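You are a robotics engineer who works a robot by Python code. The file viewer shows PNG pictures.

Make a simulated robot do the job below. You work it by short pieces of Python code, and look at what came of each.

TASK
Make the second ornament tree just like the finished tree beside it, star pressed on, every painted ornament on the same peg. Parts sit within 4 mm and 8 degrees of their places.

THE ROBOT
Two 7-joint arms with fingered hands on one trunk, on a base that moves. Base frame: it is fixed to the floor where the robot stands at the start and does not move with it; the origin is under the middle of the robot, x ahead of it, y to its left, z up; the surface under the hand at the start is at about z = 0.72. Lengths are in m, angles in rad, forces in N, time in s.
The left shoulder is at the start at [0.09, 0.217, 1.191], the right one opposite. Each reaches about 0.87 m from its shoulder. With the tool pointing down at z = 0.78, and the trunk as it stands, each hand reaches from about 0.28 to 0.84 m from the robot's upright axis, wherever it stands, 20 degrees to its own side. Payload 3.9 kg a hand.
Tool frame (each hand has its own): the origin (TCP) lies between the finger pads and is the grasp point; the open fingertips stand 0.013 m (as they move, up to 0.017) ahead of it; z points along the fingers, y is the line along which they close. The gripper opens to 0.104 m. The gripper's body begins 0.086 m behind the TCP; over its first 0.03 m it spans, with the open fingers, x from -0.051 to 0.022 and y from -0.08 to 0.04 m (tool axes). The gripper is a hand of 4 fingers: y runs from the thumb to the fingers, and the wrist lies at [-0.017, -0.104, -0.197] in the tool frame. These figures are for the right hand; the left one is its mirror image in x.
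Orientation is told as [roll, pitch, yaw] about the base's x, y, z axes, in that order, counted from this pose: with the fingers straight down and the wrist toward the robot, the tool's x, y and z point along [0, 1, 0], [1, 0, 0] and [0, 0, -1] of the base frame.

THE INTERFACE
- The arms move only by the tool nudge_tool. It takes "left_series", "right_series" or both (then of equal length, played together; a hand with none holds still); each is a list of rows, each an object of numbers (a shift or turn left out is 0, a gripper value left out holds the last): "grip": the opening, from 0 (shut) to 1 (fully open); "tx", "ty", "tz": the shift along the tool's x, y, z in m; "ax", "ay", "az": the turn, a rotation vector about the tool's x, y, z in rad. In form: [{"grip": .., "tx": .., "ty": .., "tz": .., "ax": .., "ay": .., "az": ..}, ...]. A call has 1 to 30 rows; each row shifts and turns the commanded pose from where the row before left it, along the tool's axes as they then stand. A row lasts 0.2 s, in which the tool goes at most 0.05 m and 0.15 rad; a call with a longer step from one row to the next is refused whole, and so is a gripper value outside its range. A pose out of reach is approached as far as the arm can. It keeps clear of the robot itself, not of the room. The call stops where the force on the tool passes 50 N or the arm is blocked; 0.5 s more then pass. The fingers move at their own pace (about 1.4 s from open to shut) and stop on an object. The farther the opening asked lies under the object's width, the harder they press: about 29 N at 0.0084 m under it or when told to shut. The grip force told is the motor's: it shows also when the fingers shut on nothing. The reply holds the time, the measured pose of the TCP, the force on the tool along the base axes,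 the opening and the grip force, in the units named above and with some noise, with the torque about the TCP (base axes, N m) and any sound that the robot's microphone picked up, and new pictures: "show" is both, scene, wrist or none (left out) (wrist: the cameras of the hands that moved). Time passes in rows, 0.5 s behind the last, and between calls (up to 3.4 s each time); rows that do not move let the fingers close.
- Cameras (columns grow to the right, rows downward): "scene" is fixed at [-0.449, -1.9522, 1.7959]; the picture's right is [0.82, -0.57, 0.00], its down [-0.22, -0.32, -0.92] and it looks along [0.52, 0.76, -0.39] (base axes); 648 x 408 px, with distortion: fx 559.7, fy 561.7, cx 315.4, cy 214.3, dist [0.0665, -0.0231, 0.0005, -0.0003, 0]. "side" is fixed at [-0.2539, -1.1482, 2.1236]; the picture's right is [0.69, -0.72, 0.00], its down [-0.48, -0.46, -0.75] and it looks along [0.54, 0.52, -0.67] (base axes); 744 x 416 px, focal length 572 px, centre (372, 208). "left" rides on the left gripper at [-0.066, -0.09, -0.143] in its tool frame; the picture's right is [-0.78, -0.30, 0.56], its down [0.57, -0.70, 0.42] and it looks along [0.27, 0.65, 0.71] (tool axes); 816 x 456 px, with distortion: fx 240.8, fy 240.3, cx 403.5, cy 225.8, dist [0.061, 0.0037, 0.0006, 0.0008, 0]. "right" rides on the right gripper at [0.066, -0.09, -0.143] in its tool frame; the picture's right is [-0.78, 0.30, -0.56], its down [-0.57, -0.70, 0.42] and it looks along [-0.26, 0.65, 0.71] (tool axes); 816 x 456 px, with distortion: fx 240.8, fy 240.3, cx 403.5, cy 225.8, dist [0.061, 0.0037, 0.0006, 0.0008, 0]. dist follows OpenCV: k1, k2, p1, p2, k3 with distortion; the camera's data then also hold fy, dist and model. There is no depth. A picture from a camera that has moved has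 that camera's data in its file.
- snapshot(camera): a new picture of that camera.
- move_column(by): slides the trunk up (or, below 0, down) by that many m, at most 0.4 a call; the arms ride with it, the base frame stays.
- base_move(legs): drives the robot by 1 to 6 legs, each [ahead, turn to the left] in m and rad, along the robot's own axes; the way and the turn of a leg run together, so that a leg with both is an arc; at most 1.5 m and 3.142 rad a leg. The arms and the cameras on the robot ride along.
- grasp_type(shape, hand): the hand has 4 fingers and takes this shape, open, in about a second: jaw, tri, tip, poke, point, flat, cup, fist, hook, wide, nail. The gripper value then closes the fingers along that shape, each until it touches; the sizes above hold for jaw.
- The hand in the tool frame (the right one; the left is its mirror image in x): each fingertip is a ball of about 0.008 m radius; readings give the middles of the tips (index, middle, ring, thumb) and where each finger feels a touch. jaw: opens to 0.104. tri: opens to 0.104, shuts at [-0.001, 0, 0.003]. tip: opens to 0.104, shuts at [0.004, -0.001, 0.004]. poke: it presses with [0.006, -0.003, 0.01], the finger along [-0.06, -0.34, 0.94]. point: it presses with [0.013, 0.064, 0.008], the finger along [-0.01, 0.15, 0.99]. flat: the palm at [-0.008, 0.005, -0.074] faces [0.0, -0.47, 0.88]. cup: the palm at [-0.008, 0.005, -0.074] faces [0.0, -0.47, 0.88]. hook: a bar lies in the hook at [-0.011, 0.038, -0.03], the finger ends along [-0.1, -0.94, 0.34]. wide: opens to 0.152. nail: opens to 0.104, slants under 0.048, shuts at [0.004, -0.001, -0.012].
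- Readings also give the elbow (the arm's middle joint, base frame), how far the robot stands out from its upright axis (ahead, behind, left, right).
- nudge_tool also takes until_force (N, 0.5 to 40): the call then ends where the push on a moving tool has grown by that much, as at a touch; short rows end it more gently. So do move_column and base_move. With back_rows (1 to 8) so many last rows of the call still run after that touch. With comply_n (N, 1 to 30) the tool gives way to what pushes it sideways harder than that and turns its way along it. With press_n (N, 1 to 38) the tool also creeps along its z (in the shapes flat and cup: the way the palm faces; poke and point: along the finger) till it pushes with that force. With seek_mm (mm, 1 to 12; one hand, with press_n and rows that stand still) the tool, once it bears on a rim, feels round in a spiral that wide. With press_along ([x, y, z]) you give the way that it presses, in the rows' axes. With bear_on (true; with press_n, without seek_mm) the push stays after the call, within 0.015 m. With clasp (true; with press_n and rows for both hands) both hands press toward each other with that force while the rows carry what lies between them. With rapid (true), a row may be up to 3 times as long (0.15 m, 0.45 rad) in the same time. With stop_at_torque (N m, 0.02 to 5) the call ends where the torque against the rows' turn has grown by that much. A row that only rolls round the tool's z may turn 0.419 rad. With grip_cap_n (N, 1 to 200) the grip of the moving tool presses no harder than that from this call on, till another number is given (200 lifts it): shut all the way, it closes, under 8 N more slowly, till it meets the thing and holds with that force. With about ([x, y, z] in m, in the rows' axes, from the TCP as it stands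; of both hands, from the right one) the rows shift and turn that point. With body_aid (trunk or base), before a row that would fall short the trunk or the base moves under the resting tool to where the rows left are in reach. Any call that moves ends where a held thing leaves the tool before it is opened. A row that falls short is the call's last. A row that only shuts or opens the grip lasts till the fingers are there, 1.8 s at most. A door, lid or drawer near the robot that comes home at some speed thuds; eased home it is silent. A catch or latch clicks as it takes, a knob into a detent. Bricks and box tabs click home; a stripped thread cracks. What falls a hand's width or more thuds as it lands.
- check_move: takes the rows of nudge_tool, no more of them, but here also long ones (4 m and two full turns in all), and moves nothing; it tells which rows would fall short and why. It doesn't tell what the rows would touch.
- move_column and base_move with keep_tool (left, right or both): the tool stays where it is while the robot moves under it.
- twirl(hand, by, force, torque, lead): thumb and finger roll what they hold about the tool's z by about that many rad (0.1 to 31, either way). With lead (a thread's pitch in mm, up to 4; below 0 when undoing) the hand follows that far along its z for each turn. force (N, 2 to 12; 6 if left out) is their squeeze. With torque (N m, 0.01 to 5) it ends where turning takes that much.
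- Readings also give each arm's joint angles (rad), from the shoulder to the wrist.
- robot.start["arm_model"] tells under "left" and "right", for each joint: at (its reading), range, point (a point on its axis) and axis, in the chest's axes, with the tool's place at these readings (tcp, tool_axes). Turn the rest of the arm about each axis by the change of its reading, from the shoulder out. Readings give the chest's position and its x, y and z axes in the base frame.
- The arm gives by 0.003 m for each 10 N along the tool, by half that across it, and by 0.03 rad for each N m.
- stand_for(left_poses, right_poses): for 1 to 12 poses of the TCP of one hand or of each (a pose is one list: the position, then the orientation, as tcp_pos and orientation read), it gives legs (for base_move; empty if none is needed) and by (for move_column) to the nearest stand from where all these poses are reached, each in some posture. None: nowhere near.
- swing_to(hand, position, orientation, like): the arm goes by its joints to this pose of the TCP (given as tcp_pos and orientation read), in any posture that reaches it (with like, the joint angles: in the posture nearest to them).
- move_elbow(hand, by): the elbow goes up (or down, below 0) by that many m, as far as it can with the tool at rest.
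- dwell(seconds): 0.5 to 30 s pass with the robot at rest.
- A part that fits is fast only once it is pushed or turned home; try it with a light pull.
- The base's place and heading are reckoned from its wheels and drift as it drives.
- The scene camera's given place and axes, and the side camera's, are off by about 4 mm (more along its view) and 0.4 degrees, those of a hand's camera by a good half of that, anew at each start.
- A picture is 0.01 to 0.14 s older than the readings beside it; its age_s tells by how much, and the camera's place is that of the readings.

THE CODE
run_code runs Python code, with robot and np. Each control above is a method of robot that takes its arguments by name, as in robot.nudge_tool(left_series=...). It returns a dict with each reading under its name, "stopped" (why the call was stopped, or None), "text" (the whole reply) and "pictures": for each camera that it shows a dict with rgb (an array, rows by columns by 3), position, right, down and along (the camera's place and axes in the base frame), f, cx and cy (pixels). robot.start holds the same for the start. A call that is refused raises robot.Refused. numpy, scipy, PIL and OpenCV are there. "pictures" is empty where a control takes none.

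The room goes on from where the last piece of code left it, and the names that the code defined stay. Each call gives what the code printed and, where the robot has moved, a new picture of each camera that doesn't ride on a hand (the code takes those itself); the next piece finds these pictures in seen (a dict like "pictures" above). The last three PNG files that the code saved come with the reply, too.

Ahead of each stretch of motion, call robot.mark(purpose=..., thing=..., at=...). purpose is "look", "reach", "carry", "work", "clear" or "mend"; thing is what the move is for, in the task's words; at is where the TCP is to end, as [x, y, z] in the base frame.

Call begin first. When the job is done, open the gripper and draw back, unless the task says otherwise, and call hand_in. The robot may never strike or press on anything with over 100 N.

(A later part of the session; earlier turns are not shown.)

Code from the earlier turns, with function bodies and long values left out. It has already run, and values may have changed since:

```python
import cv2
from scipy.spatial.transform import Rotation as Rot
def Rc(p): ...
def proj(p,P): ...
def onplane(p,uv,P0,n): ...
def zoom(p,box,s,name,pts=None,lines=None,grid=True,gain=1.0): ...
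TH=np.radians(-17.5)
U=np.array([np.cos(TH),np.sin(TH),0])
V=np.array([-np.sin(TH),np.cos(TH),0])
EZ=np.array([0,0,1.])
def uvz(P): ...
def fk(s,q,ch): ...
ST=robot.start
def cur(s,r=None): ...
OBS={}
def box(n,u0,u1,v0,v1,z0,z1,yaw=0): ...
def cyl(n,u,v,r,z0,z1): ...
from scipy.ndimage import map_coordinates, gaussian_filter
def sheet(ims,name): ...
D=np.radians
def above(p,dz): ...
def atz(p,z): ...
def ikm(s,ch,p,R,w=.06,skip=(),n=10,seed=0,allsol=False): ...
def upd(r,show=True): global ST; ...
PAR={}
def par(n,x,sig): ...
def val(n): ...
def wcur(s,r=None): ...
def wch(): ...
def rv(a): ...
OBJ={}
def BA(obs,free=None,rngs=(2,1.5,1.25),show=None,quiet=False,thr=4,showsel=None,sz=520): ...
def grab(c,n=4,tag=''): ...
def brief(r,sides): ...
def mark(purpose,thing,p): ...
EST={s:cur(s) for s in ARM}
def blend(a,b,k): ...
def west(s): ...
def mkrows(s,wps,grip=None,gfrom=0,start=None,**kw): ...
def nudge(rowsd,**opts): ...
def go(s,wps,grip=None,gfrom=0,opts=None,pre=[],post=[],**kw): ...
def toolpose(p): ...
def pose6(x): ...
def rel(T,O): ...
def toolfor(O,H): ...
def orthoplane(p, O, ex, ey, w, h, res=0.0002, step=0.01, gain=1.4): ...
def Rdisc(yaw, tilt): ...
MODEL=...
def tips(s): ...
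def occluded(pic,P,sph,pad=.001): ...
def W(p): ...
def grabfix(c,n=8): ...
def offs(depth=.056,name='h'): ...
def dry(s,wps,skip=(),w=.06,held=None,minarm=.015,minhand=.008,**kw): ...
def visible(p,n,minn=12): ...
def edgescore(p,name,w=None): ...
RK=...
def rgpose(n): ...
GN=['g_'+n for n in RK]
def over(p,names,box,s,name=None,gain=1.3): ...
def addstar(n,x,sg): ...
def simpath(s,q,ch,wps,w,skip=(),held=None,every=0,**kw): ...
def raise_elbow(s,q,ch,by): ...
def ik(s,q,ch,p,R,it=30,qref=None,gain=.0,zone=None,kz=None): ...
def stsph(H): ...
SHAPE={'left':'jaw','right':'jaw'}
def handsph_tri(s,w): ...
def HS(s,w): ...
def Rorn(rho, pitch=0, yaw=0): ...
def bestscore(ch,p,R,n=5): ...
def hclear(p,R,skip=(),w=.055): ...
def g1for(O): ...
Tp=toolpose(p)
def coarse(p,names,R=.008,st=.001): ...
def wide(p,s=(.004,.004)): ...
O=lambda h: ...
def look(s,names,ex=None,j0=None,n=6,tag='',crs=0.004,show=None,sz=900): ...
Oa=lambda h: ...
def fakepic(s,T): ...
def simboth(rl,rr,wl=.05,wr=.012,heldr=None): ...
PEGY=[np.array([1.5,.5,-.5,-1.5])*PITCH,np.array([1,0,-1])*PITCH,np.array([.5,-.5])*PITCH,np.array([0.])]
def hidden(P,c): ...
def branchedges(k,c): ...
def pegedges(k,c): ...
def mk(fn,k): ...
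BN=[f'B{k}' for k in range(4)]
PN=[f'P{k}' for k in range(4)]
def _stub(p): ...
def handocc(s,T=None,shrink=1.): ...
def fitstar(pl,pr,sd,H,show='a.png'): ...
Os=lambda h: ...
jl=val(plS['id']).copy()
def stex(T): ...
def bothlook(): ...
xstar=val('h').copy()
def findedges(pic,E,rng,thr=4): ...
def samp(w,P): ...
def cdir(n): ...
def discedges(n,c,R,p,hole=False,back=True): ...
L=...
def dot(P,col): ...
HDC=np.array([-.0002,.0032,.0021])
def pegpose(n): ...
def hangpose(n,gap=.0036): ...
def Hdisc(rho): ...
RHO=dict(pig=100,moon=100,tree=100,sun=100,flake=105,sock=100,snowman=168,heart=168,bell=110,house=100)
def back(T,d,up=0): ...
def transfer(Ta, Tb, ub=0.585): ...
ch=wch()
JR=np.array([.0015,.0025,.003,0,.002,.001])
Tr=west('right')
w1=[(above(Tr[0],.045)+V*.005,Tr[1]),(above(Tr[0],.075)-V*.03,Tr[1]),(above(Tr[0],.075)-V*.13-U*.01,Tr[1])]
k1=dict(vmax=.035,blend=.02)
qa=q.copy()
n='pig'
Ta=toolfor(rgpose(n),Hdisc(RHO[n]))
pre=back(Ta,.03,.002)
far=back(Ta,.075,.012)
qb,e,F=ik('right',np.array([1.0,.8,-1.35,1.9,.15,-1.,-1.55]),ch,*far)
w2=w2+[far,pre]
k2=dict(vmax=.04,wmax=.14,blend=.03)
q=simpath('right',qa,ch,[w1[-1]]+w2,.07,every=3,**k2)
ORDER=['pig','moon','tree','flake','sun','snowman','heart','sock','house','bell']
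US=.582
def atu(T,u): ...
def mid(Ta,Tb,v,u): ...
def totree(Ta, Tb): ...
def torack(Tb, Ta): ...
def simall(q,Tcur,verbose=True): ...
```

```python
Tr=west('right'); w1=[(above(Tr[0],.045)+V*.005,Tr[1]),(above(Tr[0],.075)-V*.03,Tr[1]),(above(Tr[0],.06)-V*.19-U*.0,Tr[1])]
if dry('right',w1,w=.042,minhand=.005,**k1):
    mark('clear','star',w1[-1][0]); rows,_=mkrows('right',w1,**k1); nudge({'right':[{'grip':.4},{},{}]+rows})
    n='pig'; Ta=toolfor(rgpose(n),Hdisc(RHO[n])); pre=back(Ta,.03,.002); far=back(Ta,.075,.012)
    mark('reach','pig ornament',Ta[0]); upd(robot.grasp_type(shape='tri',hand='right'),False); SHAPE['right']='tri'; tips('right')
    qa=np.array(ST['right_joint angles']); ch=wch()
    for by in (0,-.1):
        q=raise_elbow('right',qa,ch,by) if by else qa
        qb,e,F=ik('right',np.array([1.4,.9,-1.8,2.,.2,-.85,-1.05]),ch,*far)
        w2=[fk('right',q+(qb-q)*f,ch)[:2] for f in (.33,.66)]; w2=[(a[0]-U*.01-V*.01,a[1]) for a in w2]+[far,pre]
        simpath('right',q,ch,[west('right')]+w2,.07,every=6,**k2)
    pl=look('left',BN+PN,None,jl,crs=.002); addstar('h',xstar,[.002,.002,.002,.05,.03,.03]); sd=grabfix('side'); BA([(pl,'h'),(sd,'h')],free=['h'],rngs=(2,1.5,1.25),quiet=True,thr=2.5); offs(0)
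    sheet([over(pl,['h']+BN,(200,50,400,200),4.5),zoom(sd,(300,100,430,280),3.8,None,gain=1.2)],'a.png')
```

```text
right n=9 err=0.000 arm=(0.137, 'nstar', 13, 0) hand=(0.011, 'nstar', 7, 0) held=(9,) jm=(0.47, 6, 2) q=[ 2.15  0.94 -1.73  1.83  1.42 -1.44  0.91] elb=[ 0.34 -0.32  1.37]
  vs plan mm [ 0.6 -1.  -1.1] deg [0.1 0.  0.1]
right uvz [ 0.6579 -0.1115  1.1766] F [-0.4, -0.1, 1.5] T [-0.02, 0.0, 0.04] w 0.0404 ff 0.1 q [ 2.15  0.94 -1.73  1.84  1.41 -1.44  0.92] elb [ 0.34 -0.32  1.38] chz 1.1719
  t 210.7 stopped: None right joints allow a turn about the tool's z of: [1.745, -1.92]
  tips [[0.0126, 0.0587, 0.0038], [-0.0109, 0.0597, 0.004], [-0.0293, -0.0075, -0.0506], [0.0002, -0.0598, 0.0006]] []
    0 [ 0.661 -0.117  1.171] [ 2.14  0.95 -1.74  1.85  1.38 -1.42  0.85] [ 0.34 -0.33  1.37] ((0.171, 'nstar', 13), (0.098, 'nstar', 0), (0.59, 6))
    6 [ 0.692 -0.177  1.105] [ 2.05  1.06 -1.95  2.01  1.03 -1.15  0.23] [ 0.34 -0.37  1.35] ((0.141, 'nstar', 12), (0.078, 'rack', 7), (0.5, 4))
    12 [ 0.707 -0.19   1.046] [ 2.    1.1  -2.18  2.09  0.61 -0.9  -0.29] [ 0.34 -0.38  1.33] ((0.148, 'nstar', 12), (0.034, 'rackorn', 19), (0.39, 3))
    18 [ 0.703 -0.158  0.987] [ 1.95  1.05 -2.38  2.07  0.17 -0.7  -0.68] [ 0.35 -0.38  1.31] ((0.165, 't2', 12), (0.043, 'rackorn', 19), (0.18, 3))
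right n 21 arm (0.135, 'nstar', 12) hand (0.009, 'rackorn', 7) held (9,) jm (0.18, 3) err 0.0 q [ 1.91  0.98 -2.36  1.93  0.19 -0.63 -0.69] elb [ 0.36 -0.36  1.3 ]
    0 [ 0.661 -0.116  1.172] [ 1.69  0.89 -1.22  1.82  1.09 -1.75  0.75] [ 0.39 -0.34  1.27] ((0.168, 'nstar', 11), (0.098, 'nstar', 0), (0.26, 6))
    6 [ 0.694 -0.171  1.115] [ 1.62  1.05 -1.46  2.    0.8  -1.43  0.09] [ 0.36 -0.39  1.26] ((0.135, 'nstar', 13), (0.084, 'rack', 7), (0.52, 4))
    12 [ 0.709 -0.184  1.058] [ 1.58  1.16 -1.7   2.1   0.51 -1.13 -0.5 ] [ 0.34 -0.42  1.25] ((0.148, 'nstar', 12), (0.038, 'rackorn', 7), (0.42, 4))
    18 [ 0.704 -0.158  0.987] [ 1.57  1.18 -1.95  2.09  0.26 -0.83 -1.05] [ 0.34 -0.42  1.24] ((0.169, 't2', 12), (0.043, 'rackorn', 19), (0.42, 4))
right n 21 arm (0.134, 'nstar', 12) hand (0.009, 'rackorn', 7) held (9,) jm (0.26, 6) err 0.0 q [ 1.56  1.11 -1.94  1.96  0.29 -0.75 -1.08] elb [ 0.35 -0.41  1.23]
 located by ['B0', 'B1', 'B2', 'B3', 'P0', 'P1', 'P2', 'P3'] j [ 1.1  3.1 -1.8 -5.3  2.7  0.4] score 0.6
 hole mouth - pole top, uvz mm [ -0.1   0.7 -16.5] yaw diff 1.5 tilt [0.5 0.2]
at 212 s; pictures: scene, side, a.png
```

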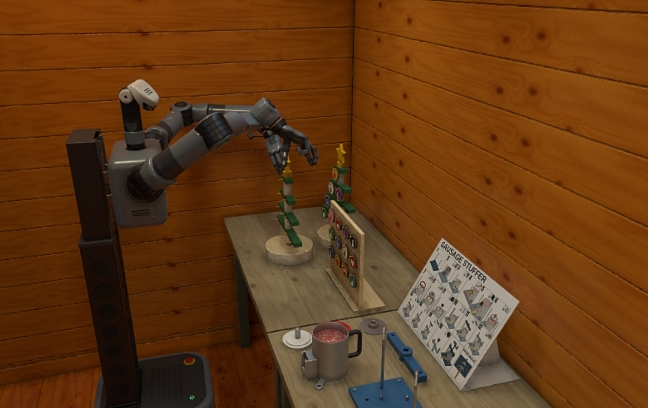

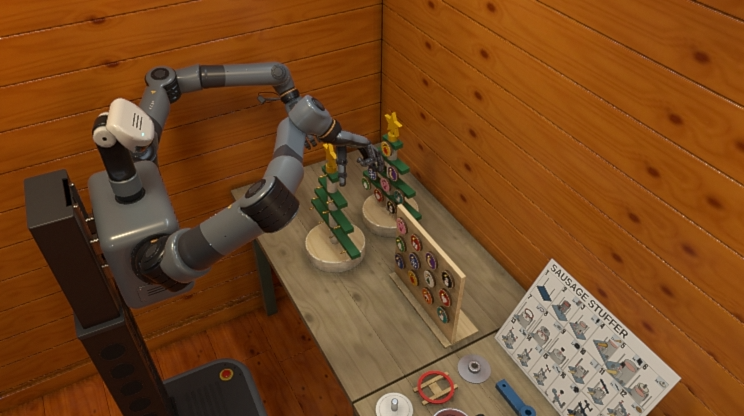

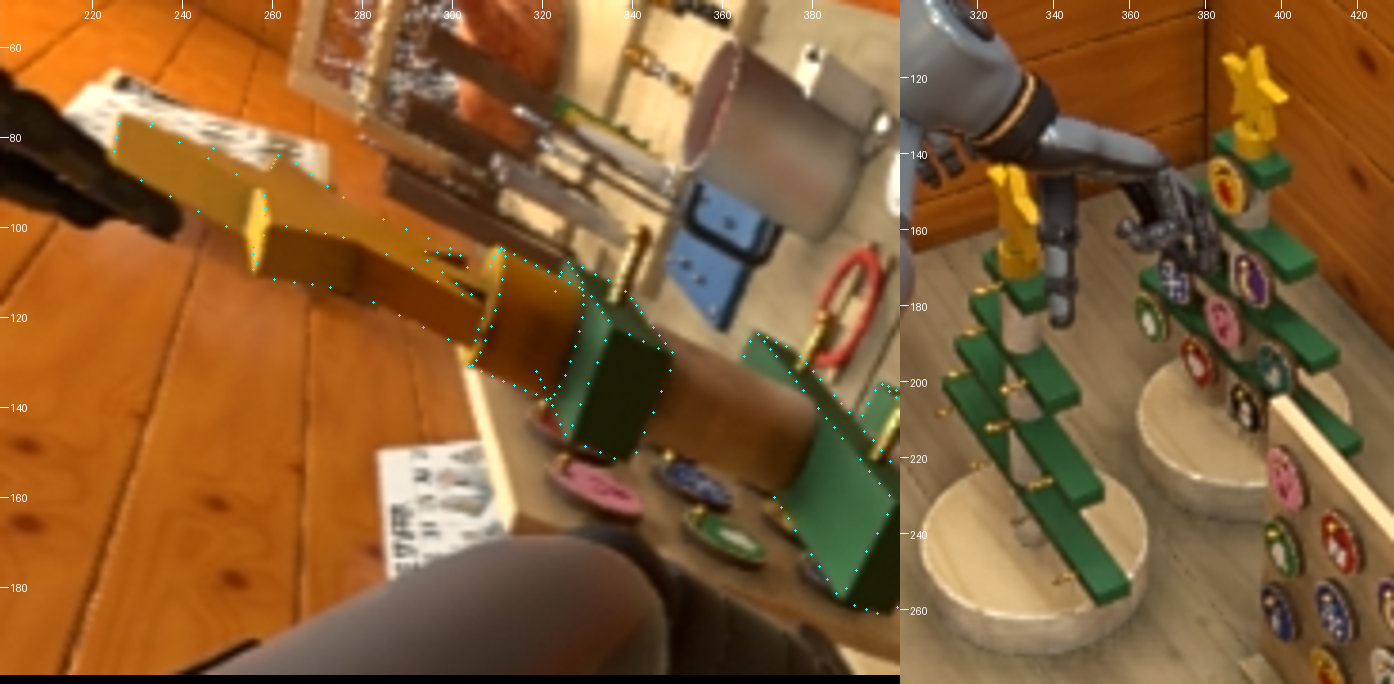

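```python
upd(robot.move_elbow(hand='right',by=-.13),False); brief(ST,['right']); EST['right']=cur('right')
q=np.array(ST['right_joint angles']); ch=wch(); pre=back(Ta,.035,.002)
qb,e,F=ik('right',np.array([1.3,.95,-1.7,2.,.2,-.85,-1.15]),ch,*far)
w2=[fk('right',q+(qb-q)*f,ch)[:2] for f in (.33,.66)]; w2=[(a[0]-U*.015,a[1]) for a in w2]+[far,pre]
if dry('right',w2,w=.07,**k2):
    go('right',w2,grip=.55,gfrom=2,**k2); tips('right')
    p=grab('right',6,'pre pig'); wide(p,(.004,.004)); val(p['id'])[:]=JR
    over(p,GN+['rack'],(0,0,816,456),1.8,'a.png')
```

```text
right uvz [ 0.6575 -0.1095  1.1763] F [1.0, -0.1, -0.9] T [0.04, 0.0, -0.01] w 0.1038 ff 0.0 q [ 1.59  0.82 -1.07  1.8   1.02 -1.85  0.77] elb [ 0.4  -0.34  1.25] chz 1.1726
  t 212.9 stopped: None
 right n=21 err=0.000 arm=(0.131, 'nstar', 12, 8) hand=(0.014, 'rackorn', 7, 20) held=(9,) jm=(0.18, 6, 0) q=[ 1.47  1.13 -1.84  1.98  0.3  -0.79 -1.15] elb=[ 0.35 -0.42  1.22]
  vs plan mm [ 1.3 -1.3  1.6] deg [-0.1 -0.1 -0.1]
right uvz [ 0.7336 -0.1585  0.9798] F [-0.3, 0.6, -0.3] T [-0.01, 0.02, 0.01] w 0.0569 ff 0.1 q [ 1.52  1.13 -1.89  1.98  0.3  -0.78 -1.12] elb [ 0.34 -0.42  1.23] chz 1.1704
  t 217.6 stopped: None right joints allow a turn about the tool's z of: [2.967, -2.793]
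  tips [[0.0099, 0.0362, 0.0042], [-0.0111, 0.0358, 0.0047], [-0.0304, -0.0078, -0.0538], [-0.0003, -0.0369, 0.0026]] []
at 218 s; pictures: scene, side, a.png
```

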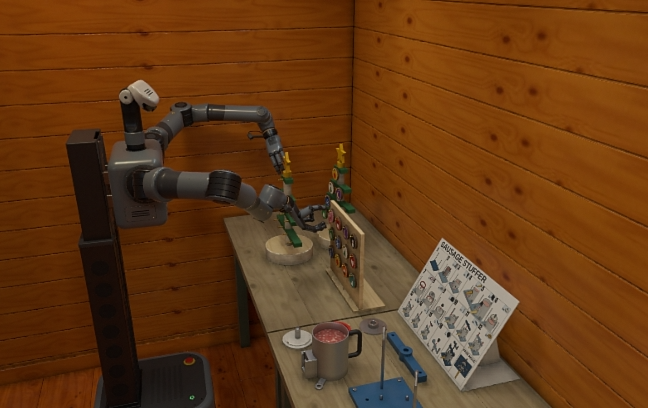

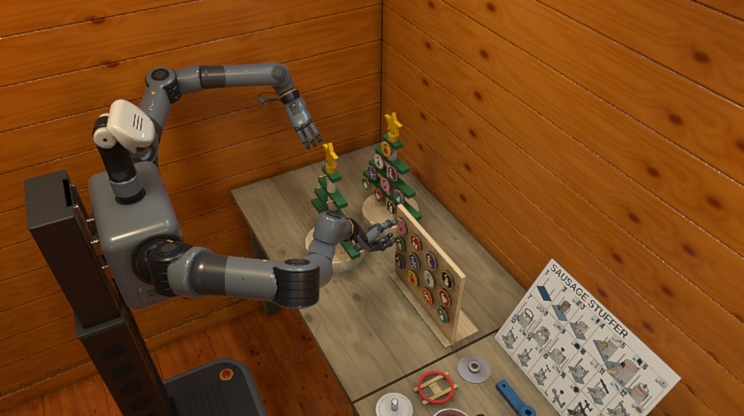

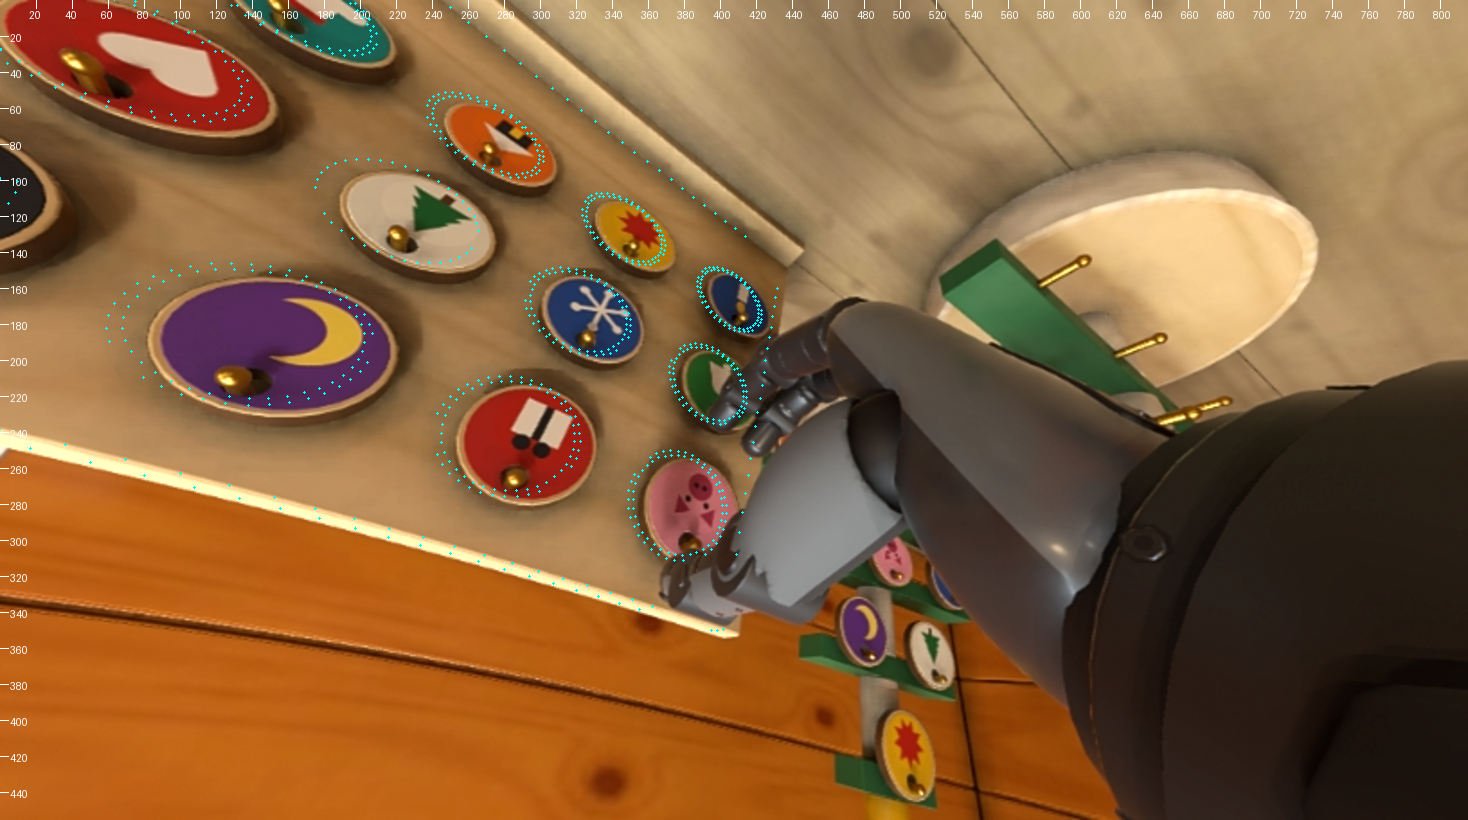

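```python
ONRACK=list(RK)
def racknames(): return ['g_'+n for n in ONRACK]+['rack']
val(p['id'])[:]=0; wide(p,(.006,.005)); print(coarse(p,racknames(),R=.012,st=.001))
L=[(p,n) for n in racknames()+['B0','m_sun','m_moon','m_tree'] if visible(p,n)]
BA(L,free=['j'],rngs=(4,3,2,1.5,1.25),quiet=True,thr=3); print(val(p['id']),[(n,round(edgescore(p,n),2)) for _,n in L])
Tp=toolpose(p); Tr=wcur('right',ST); print('vision - reading',(uvz(Tp[0]-Tr[0])*1000).round(1),np.degrees(uvz(Rot.from_matrix(Tp[1]@Tr[1].T).as_rotvec())).round(2))
over(p,racknames()+['B0'],(60,60,620,380),2.6,'a.png'); ppre=p
```

```text
Traceback (most recent call last):
  File "code160", line 3, in <module>
    val(p['id'])[:]=0; wide(p,(.006,.005)); print(coarse(p,racknames(),R=.012,st=.001))
                                                  ~~~~~~^^^^^^^^^^^^^^^^^^^^^^^^^^^^^^
  File "code138", line 7, in coarse
    E=np.vstack(Es); g=[gaussian_filter(p['rgb'][...,c].astype(float),.9) for c in range(3)]; G=[np.gradient(a) for a in g]
ValueError: all the input array dimensions except for the concatenation axis must match exactly, but along dimension 1, the array at index 0 has size 10 and the array at index 12 has size 7
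at 218 s; pictures: none, as the robot has not moved
```

```python
def coarse(p,names,R=.008,st=.001,depth=(0,)):
    w=W(p); Es=[]
    for n in names:
        E=OBJ[n][1](w)[:,:7]; E=E[(E[:,6]>0)&~occluded(w,E[:,:3],w.get('occ'))&(((E[:,:3]-w['position'])@w['along'])>.04)]
        if len(E): 
            uv=proj(w,E[:,:3]); Q=(E[:,:3]-w['position'])@Rc(w).T; Es.append(E[(uv[:,0]>8)&(uv[:,0]<807)&(uv[:,1]>8)&(uv[:,1]<447)&(np.hypot(Q[:,0],Q[:,1])<2.1*Q[:,2])])
    E=np.vstack(Es); g=[gaussian_filter(p['rgb'][...,c].astype(float),.9) for c in range(3)]; G=[np.gradient(a) for a in g]
    uv=proj(w,E[:,:3]); t=proj(w,E[:,:3]+E[:,3:6]*1e-4)-uv; t/=np.linalg.norm(t,axis=1)[:,None]+1e-12; n=np.c_[-t[:,1],t[:,0]]
    best=(-1,)
    for d in depth:
      for a in np.arange(-R,R+1e-6,st):
        for b in np.arange(-R,R+1e-6,st):
            q=proj(w,E[:,:3]-a*w['right']-b*w['down']-d*w['along']); c=[q[:,1],q[:,0]]
            s=np.sqrt(sum((map_coordinates(gx,c,order=1)*n[:,0]+map_coordinates(gy,c,order=1)*n[:,1])**2 for gy,gx in G)); s=np.minimum(s,8).mean()
            best=max(best,(s,a,b,d))
    val(p['id'])[:3]+=best[1:]; return np.round(best,4)
val(p['id'])[:]=0; print(coarse(p,racknames(),R=.011,st=.001,depth=(-.006,-.003,0,.003,.006)))
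L=[(p,n) for n in racknames()+['B0','m_sun','m_moon','m_tree'] if visible(p,n)]
BA(L,free=['j'],rngs=(3,2,1.5,1.25),quiet=True,thr=3); print(val(p['id']),[(n,round(edgescore(p,n),2)) for _,n in L])
Tp=toolpose(p); Tr=wcur('right',ST); print('vision - reading',(uvz(Tp[0]-Tr[0])*1000).round(1),np.degrees(uvz(Rot.from_matrix(Tp[1]@Tr[1].T).as_rotvec())).round(2))
over(p,racknames()+['B0'],(60,60,620,380),2.6,'a.png'); ppre=p
```

```text
[ 7.8109 -0.005  -0.001   0.    ]
[-0.0058 -0.0019  0.0007  0.0031  0.0003  0.0026] [('g_pig', np.float64(0.43)), ('g_gift', np.float64(0.75)), ('g_moon', np.float64(0.67)), ('g_snowman', np.float64(0.57)), ('g_bell', np.float64(0.82)), ('g_flake', np.float64(0.9)), ('g_tree', np.float64(0.71)), ('g_heart', np.float64(0.74)), ('g_candle', np.float64(0.69)), ('g_sun', np.float64(0.62)), ('g_house', np.float64(0.74)), ('g_sock', np.float64(0.78)), ('rack', np.float64(0.26)), ('B0', np.float64(0.33)), ('m_sun', np.float64(0.39)), ('m_moon', np.float64(0.41)), ('m_tree', np.float64(0.34))]
vision - reading [ 2.2 -5.4 -1.8] [-0.   -0.11  0.16]
at 218 s; pictures: a.png
```

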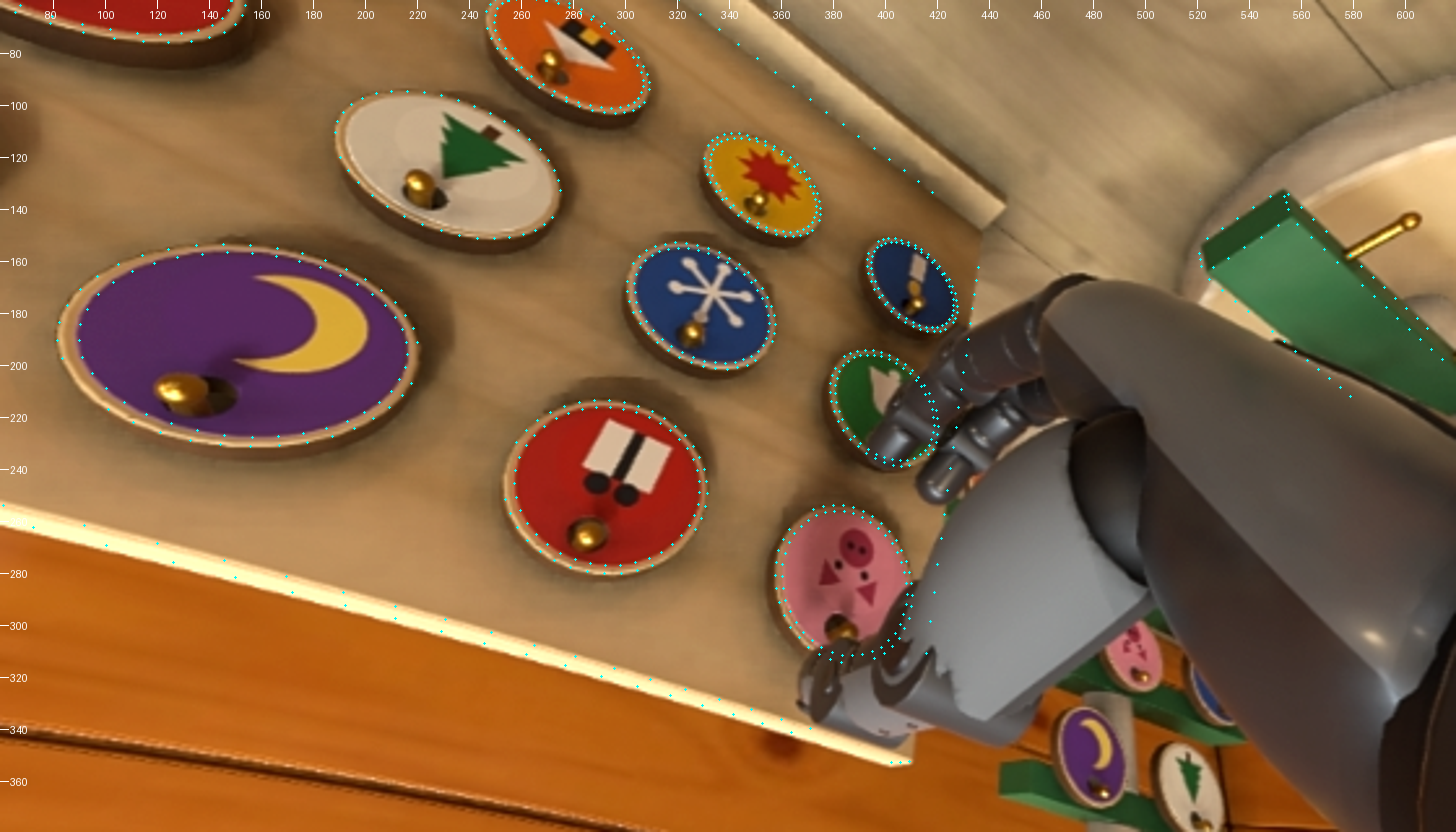

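```python
def setoff(p):
    global OFF
    Tp=toolpose(p); Tw=west('right'); OFF=(Tw[0]-Tp[0],Tw[1]@Tp[1].T); return OFF
def cmd(T,off=None): off=off or OFF; return (T[0]+off[0],off[1]@T[1])
def jworld(p): return p['R0'].T@val(p['id'])[:3]
def rlook(names,jw=None,crs=.003,depth=(0,),tag='',ex=None,n=6):
    p=grab('right',n,tag); wide(p,(.004,.004))
    if jw is not None: val(p['id'])[:3]=p['R0']@jw[0]; val(p['id'])[3:]=jw[1]; PAR[p['id']]['m'][:]=val(p['id'])
    if ex: p['extra']=[ex(toolpose(p))]
    names=[k for k in names if visible(p,k)]; coarse(p,names,R=crs,depth=depth)
    BA([(p,k) for k in names],free=['j'],rngs=(2.5,1.5,1.25,1.25),quiet=True,thr=3); sc=np.mean([edgescore(p,k) for k in names]); p['extra']=[]
    print(f' located by {len(names)}, score {sc:.2f}; vision-reading',(uvz(toolpose(p)[0]-wcur('right',ST)[0])*1000).round(1)); p['score']=sc; setoff(p); return p
def jof(p): return (jworld(p),val(p['id'])[3:].copy())
setoff(ppre); JRACK=jof(ppre)
G=back(Ta,0,.002); wp=[cmd(back(G,.02)),cmd(G)]
mark('reach','pig ornament',cmd(G)[0]); r=go('right',wp,vmax=.008,blend=.003,opts=dict(until_force=2))
p=rlook(racknames(),JRACK,tag='at pig'); Hh=rel(toolpose(p),rgpose(n)); print('disc face centre in tool mm',(Hh[0]*1000).round(1))
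over(p,['g_pig'],(340,200,470,340),7,'a.png',gain=1.5); pat=p
```

```text
vs plan mm [-1.4 -0.6  1.8] deg [-0.2 -0.2 -0. ]
right uvz [ 0.7628 -0.1515  0.9808] F [1.1, 0.4, -0.1] T [-0.04, 0.02, -0.01] w 0.0569 ff 0.0 q [ 1.53  1.06 -1.88  1.87  0.36 -0.73 -1.15] elb [ 0.36 -0.4   1.22] chz 1.1709
  t 219.5 stopped: None right joints allow a turn about the tool's z of: [2.967, -2.793]
 located by 11, score 0.62; vision-reading [ 3.1 -5.4 -0.6]
disc face centre in tool mm [0.8 7.  3.5]
at 220 s; pictures: scene, side, a.png
```

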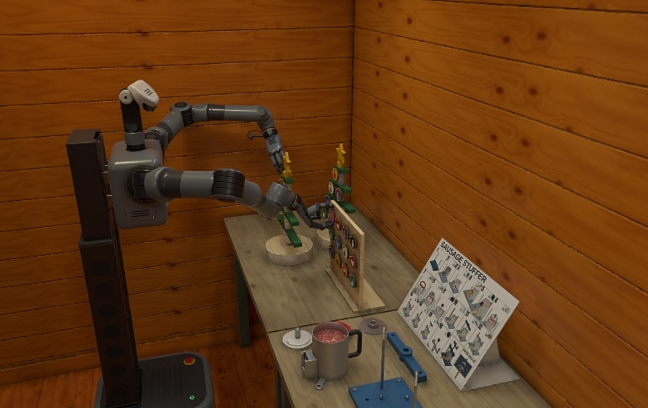

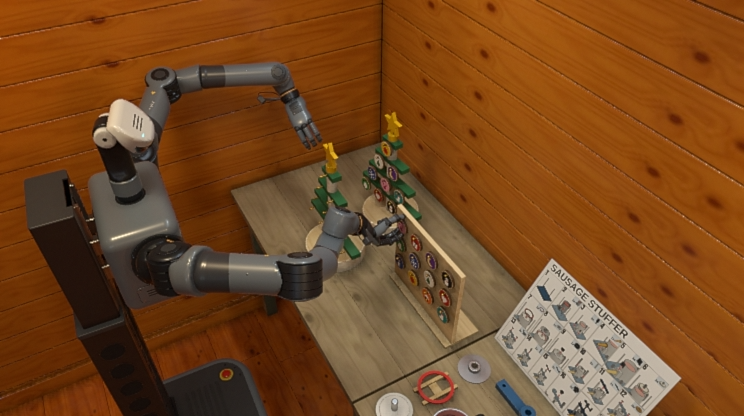

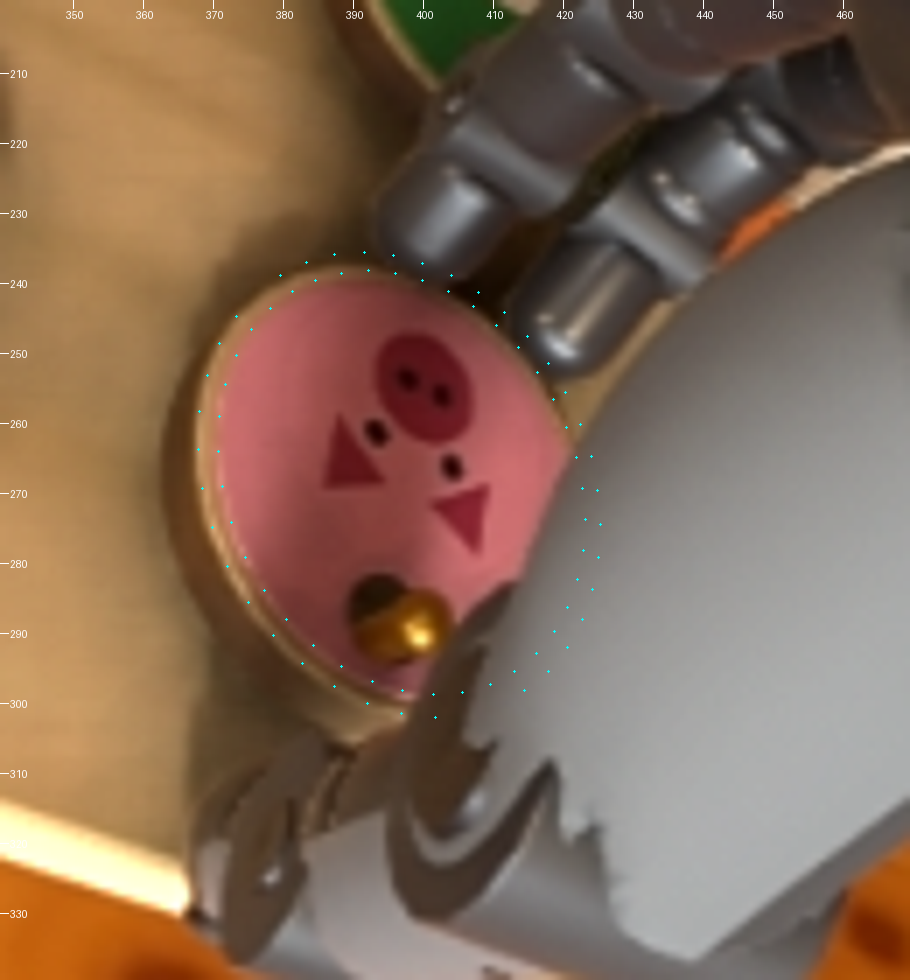

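```python
HMASK=np.zeros((456,816),np.uint8)
cv2.fillPoly(HMASK,[np.array([(470,215),(452,222),(434,238),(418,260),(409,279),(401,284),(395,297),(381,298),(366,308),(362,340),(362,455),(815,455),(815,215)],np.int32)],1)
def masked(p,P):
    if p['cam']!='right': return np.zeros(len(P),bool)
    uv=np.round(proj(p,P)).astype(int); return HMASK[np.clip(uv[:,1],0,455),np.clip(uv[:,0],0,815)]>0
MOTIF={}
def learn(p,n,c,R):
    w=W(p); res=.00025; a=np.arange(-.023,.023,res); A,B=np.meshgrid(a,a); P=c+A.reshape(-1,1)*R[:,0]+B.reshape(-1,1)*R[:,1]; uv=proj(w,P).astype(np.float32)
    I=cv2.remap(p['rgb'].astype(np.float32),uv[:,0].reshape(A.shape),uv[:,1].reshape(A.shape),cv2.INTER_CUBIC); I=cv2.GaussianBlur(I,(0,0),1.2)
    gy,gx=np.gradient(I,axis=(0,1)); xx,xy,yy=(gx*gx).sum(2),(gx*gy).sum(2),(gy*gy).sum(2); th=.5*np.arctan2(2*xy,xx-yy); m=np.sqrt(.5*(xx+yy+np.hypot(xx-yy,2*xy)))
    ii,jj=np.indices(m.shape); f=lambda s:map_coordinates(m,[ii+s*np.sin(th),jj+s*np.cos(th)],order=1); m1,m2=f(1),f(-1)
    bad=masked(w,P).reshape(A.shape); bad=cv2.dilate(bad.astype(np.uint8),np.ones((9,9)))>0
    ball=onplane(w,proj(w,c+R[:,1]*.0185+R[:,2]*.0076)[0],c,R[:,2])-c
    ok=(m>=m1)&(m>=m2)&(np.hypot(A,B)<.0212)&(np.hypot(A,B-.016)>.0075)&(np.hypot(A-ball@R[:,0],B-ball@R[:,1])>.007)&~bad; ok&=m>max(2.,.3*np.percentile(m[ok],97))
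    out=[]
    for i,j in sorted(zip(*np.where(ok)),key=lambda t:-m[t]):
        s=np.clip(.5*(m2[i,j]-m1[i,j])/min(m2[i,j]-2*m[i,j]+m1[i,j],-1e-6),-.5,.5); nx,ny=np.cos(th[i,j]),np.sin(th[i,j]); x,y=A[i,j]+s*res*nx,B[i,j]+s*res*ny
        if all(np.hypot(x-o[0],y-o[1])>.0014 for o in out): col=gx[i,j]*nx+gy[i,j]*ny; out.append([x,y,0,-ny,nx,0,1,*col])
    MOTIF[n]=np.array(out); return len(out)
DISC={}
def dpose(x=None):
    x=val('d') if x is None else x; c,R=DISC['base']; return c+R@x[:3],R@rv(x[3:])
def dmodel(p):
    c,R=dpose(); n=DISC['n']; E=discedges(n,c,R,p,hole=DISC['hole'])
    if n in MOTIF and (p['position']-c)@R[:,2]>.3*np.linalg.norm(p['position']-c):
        M=MOTIF[n]; E=np.vstack([E,np.c_[M[:,:3]@R.T+c,M[:,3:6]@R.T,M[:,6:]]])
    E[:,6]*=~masked(p,E[:,:3]); return E
def fitdisc(ps,n,pose,sg=(.002,.002,.002,.03,.03,.03),hole=False,rngs=(2.5,2,1.5,1.25,1.25)):
    DISC.update(base=pose,n=n,hole=hole); par('d',np.zeros(6),sg); OBJ['d']=(['d','dd'],dmodel)
    BA([(q,'d') for q in ps],free=['d'],rngs=rngs,quiet=True,thr=3); return dpose()
def dshow(p,name='a.png',names=('d',),s=7): return over(p,list(names),(340,200,470,340),s,name,gain=1.5)
Dp=fitdisc([pat],n,rgpose(n),sg=(.002,.002,.001,.004,.004,1e-4)); print('pig vs grid (x,y,z) mm',(val('d')[:3]*1000).round(1),edgescore(pat,'d'))
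print(learn(pat,n,*Dp)); Hh=rel(toolpose(pat),Dp); print('disc face centre in tool mm',(Hh[0]*1000).round(1)); DISC['hole']=True
sheet([dshow(pat,None),orthoplane(W(pat),Dp[0],Dp[1][:,0],Dp[1][:,1],.07,.07,res=.0001)],'a.png')
```

```text
pig vs grid (x,y,z) mm [-0.9 -0.5 -2.8] 0.4441260948529818
67
disc face centre in tool mm [0.  7.6 6.2]
at 220 s; pictures: a.png
```

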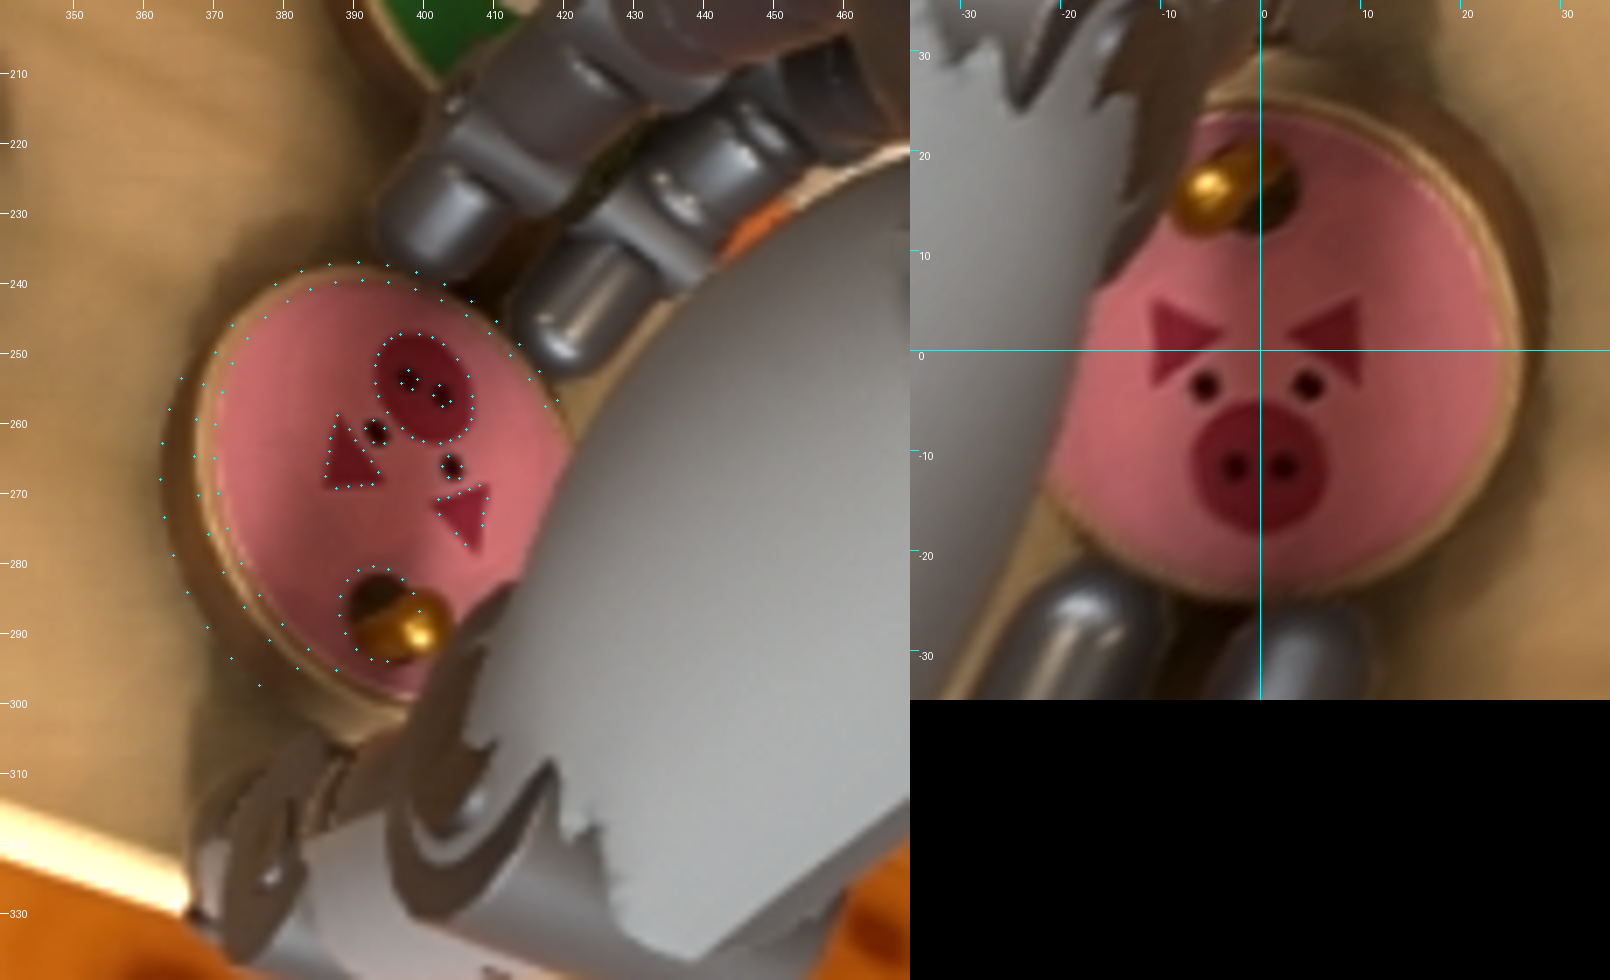

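```python
MOTIF.pop('pig')
for q in (ppre,pat):
    for m in ['pig','gift','moon','bell','flake','tree','heart','candle','sun','house']:
        if visible(q,'g_'+m,25):
            fitdisc([q],m,rgpose(m),sg=(.002,.002,1e-5,1e-4,1e-4,1e-4)); a=(val('d')[:2]*1000).round(1); s1=edgescore(q,'d')
            fitdisc([q],m,rgpose(m),sg=(.002,.002,.002,1e-4,1e-4,1e-4)); print(m.ljust(7),a,round(s1,2),(val('d')[:3]*1000).round(1),round(edgescore(q,'d'),2))
    print()
over(pat,racknames(),(220,130,450,330),6,'a.png')
```

```text
pig     [-0.1  0.2] 0.54 [-0.4 -0.3 -0.9] 0.55
gift    [-0.   0.1] 0.74 [-0.   0.4  0.8] 0.76
moon    [0.  0.1] 0.67 [-0.2  0.2  0.5] 0.67
bell    [-0.1 -0.1] 0.78 [0.4 1.3 1.6] 0.8
flake   [-0. -0.] 0.91 [-0.   0.4  0.6] 0.92
tree    [-0.   0.2] 0.8 [ 0.4 -0.6 -1. ] 0.86
heart   [ 0.  -0.1] 0.73 [-0.6  0.5  0.8] 0.77
candle  [-0.1 -0.1] 0.65 [-0.1  0.   0.1] 0.65
sun     [-0.  0.] 0.65 [-0.  -2.1 -1.9] 0.7
house   [ 0. -0.] 0.75 [-0.1  0.2  0.2] 0.75

pig     [0.2 0.6] 0.38 [-1.7 -1.8 -5.4] 0.53
gift    [-0.   0.1] 0.68 [-0.1  0.3  0.5] 0.69
moon    [-0.  0.] 0.59 [-0.1  0.1  0.2] 0.58
bell    [-0.1 -0.1] 0.73 [0.3 1.  1. ] 0.74
flake   [-0.  -0.1] 0.84 [-0.   0.3  0.4] 0.85
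tree    [0.  0.1] 0.75 [ 0.4 -0.6 -0.8] 0.8
candle  [-0.1 -0. ] 0.61 [-0.1 -0.   0. ] 0.61
sun     [-0.1 -0.1] 0.59 [-0.1 -1.6 -1.2] 0.6
house   [ 0.  -0.1] 0.69 [-0.1  0.2  0.3] 0.7
at 220 s; pictures: a.png
```

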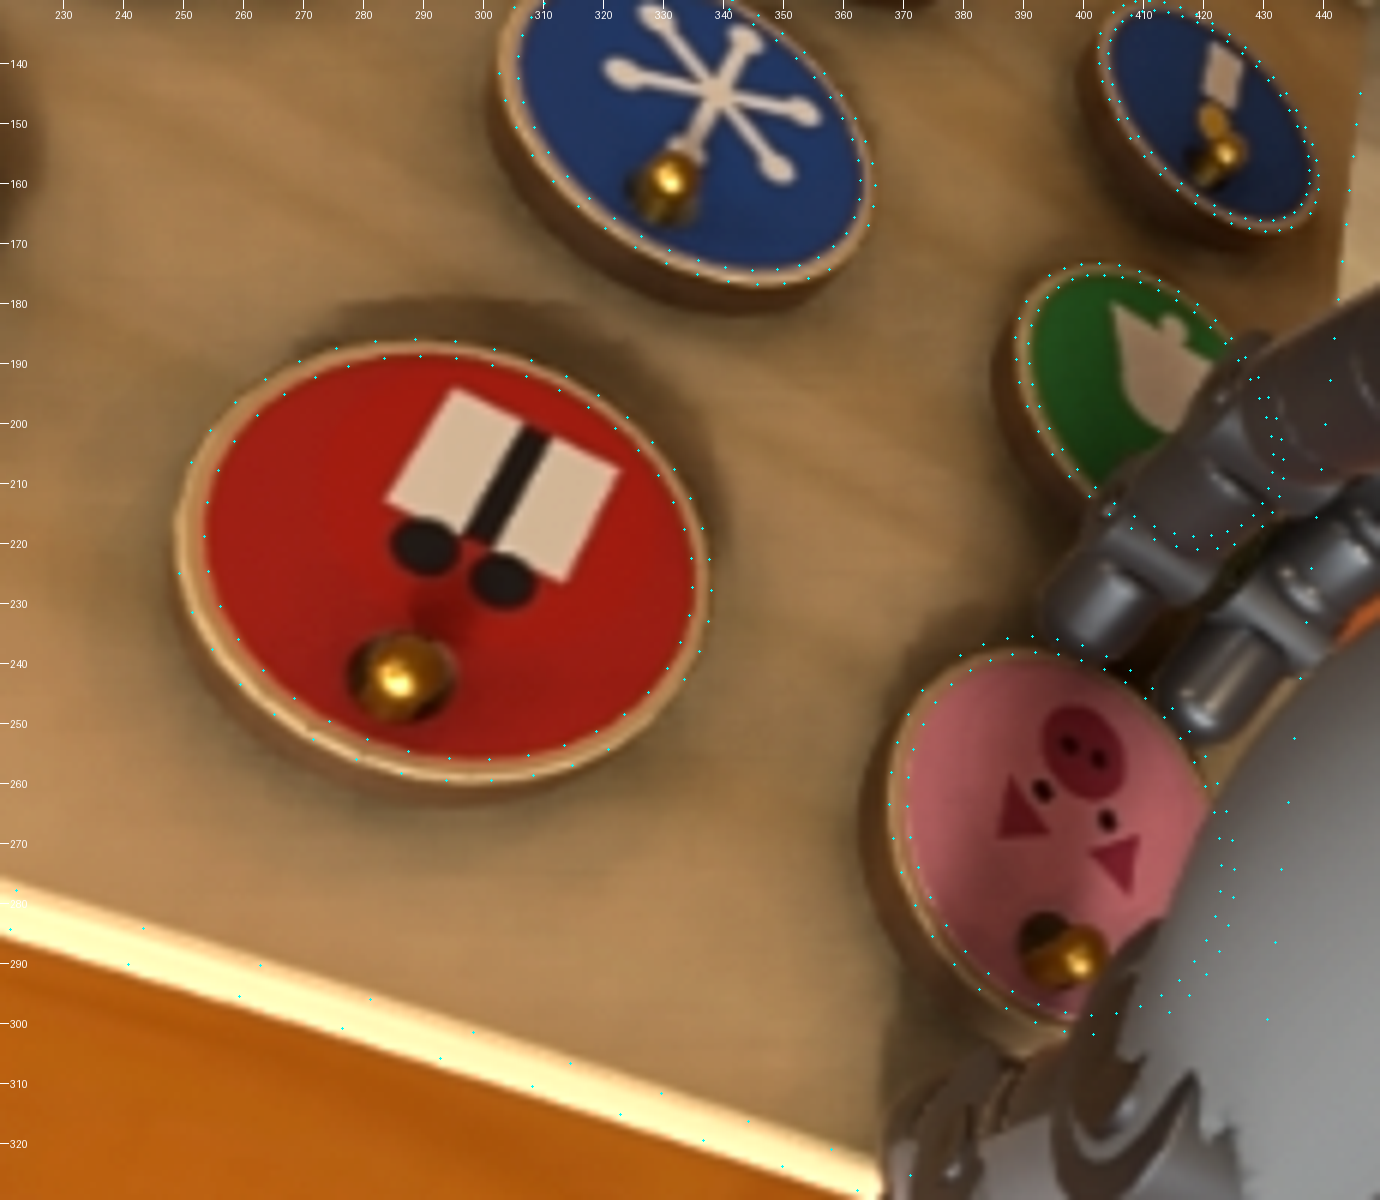

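```python
G=back(Ta,0,.0003); mark('reach','pig ornament',cmd(G)[0]); print((uvz(cmd(G)[0]-west('right')[0])*1000).round(1))
Tw=west('right'); r=go('right',[(atz(Tw[0],cmd(G)[0][2]),cmd(G)[1]),cmd(G)],n=3,ease=False,blend=0,opts=dict(until_force=2))
p=rlook([k for k in racknames() if k!='g_pig'],JRACK,tag='at pig'); Hh=rel(toolpose(p),rgpose(n)); print('disc face centre in tool mm',(Hh[0]*1000).round(1)); pat=p
fitdisc([p],n,rgpose(n),sg=(.002,.002,1e-5,1e-4,1e-4,1e-4)); print((val('d')[:2]*1000).round(1),edgescore(p,'d'))
over(p,['g_pig'],(340,200,470,340),7,'a.png',gain=1.5)
```

```text
[ 1.4 -0.3 -3.6]
  vs plan mm [-1.9 -0.4  1. ] deg [-0.2 -0.2  0. ]
right uvz [ 0.7632 -0.1517  0.977 ] F [-1.9, 0.5, -1.1] T [0.02, 0.04, 0.04] w 0.0568 ff 0.1 q [ 1.52  1.05 -1.88  1.85  0.35 -0.73 -1.15] elb [ 0.36 -0.4   1.22] chz 1.1709
  t 220.5 stopped: None right_touch: [-, [-0.0107, 0.0347, 0.0128], -, -] right joints allow a turn about the tool's z of: [2.967, -2.967]
 located by 10, score 0.66; vision-reading [ 3.8 -4.8 -0.6]
disc face centre in tool mm [0.4 3.2 2.3]
[-0.9 -1. ] 0.19007517252233727
at 221 s; pictures: scene, side, a.png
```

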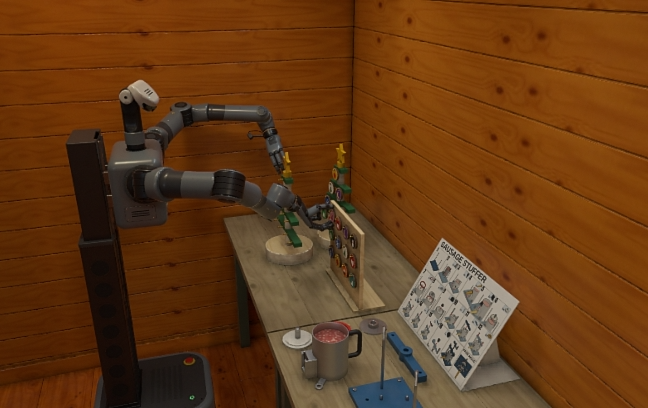

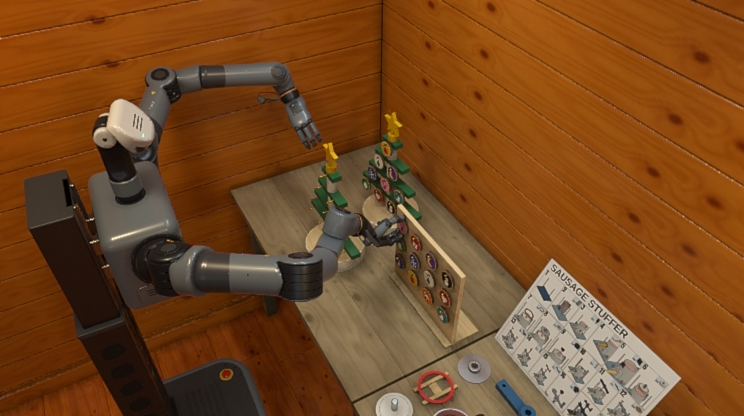

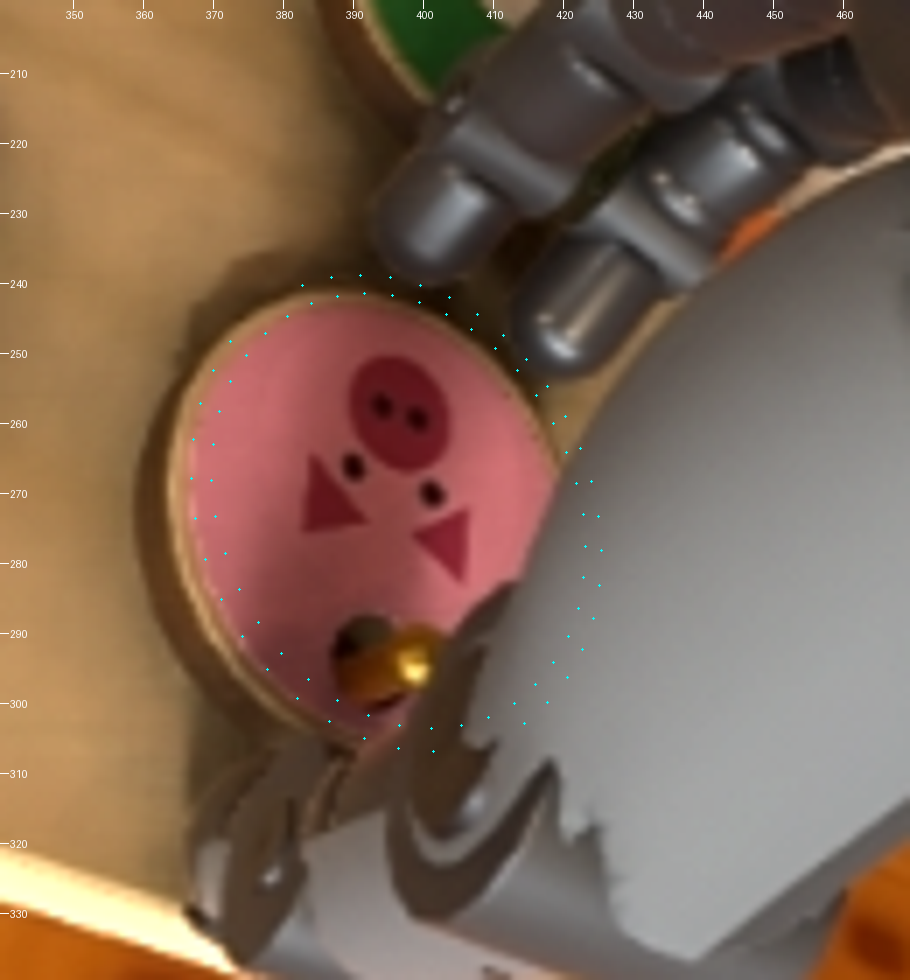

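```python
print(learn(ppre,n,*rgpose(n)))
p=rlook([k for k in racknames() if k!='g_pig'],JRACK,tag='at pig')
for q in (pat,p):
    c,R=rgpose(n); best=None
    for dx,dz in [(0,0),(.002,0),(0,-.002),(0,-.0035)]:
        Dp=fitdisc([q],n,(c+R@[dx,0,dz],R),sg=(.002,.002,.002,.06,.06,.06),rngs=(4,3,2,1.5,1.25,1.25)); s=edgescore(q,'d')
        if best is None or s>best[0]: best=(s,Dp)
    Dp=fitdisc([q],n,best[1],sg=(.001,.001,.001,.03,.03,.03)); Hh=rel(rgpose(n),Dp); print('score',round(best[0],2),'vs grid mm',(Hh[0]*1000).round(1),'rot',np.degrees(Rot.from_matrix(Hh[1]).as_rotvec()).round(1))
DISC['hole']=True; sheet([dshow(p,None),dshow(p,None,('g_pig',))],'a.png')
```

```text
70
 located by 10, score 0.66; vision-reading [ 3.8 -4.8 -0.6]
score 0.72 vs grid mm [ 0.5  0.2 -4.2] rot [-0.1  0.7  5.6]
score 0.73 vs grid mm [ 0.5  0.2 -4.2] rot [-0.1  0.7  5.5]
at 221 s; pictures: a.png
```

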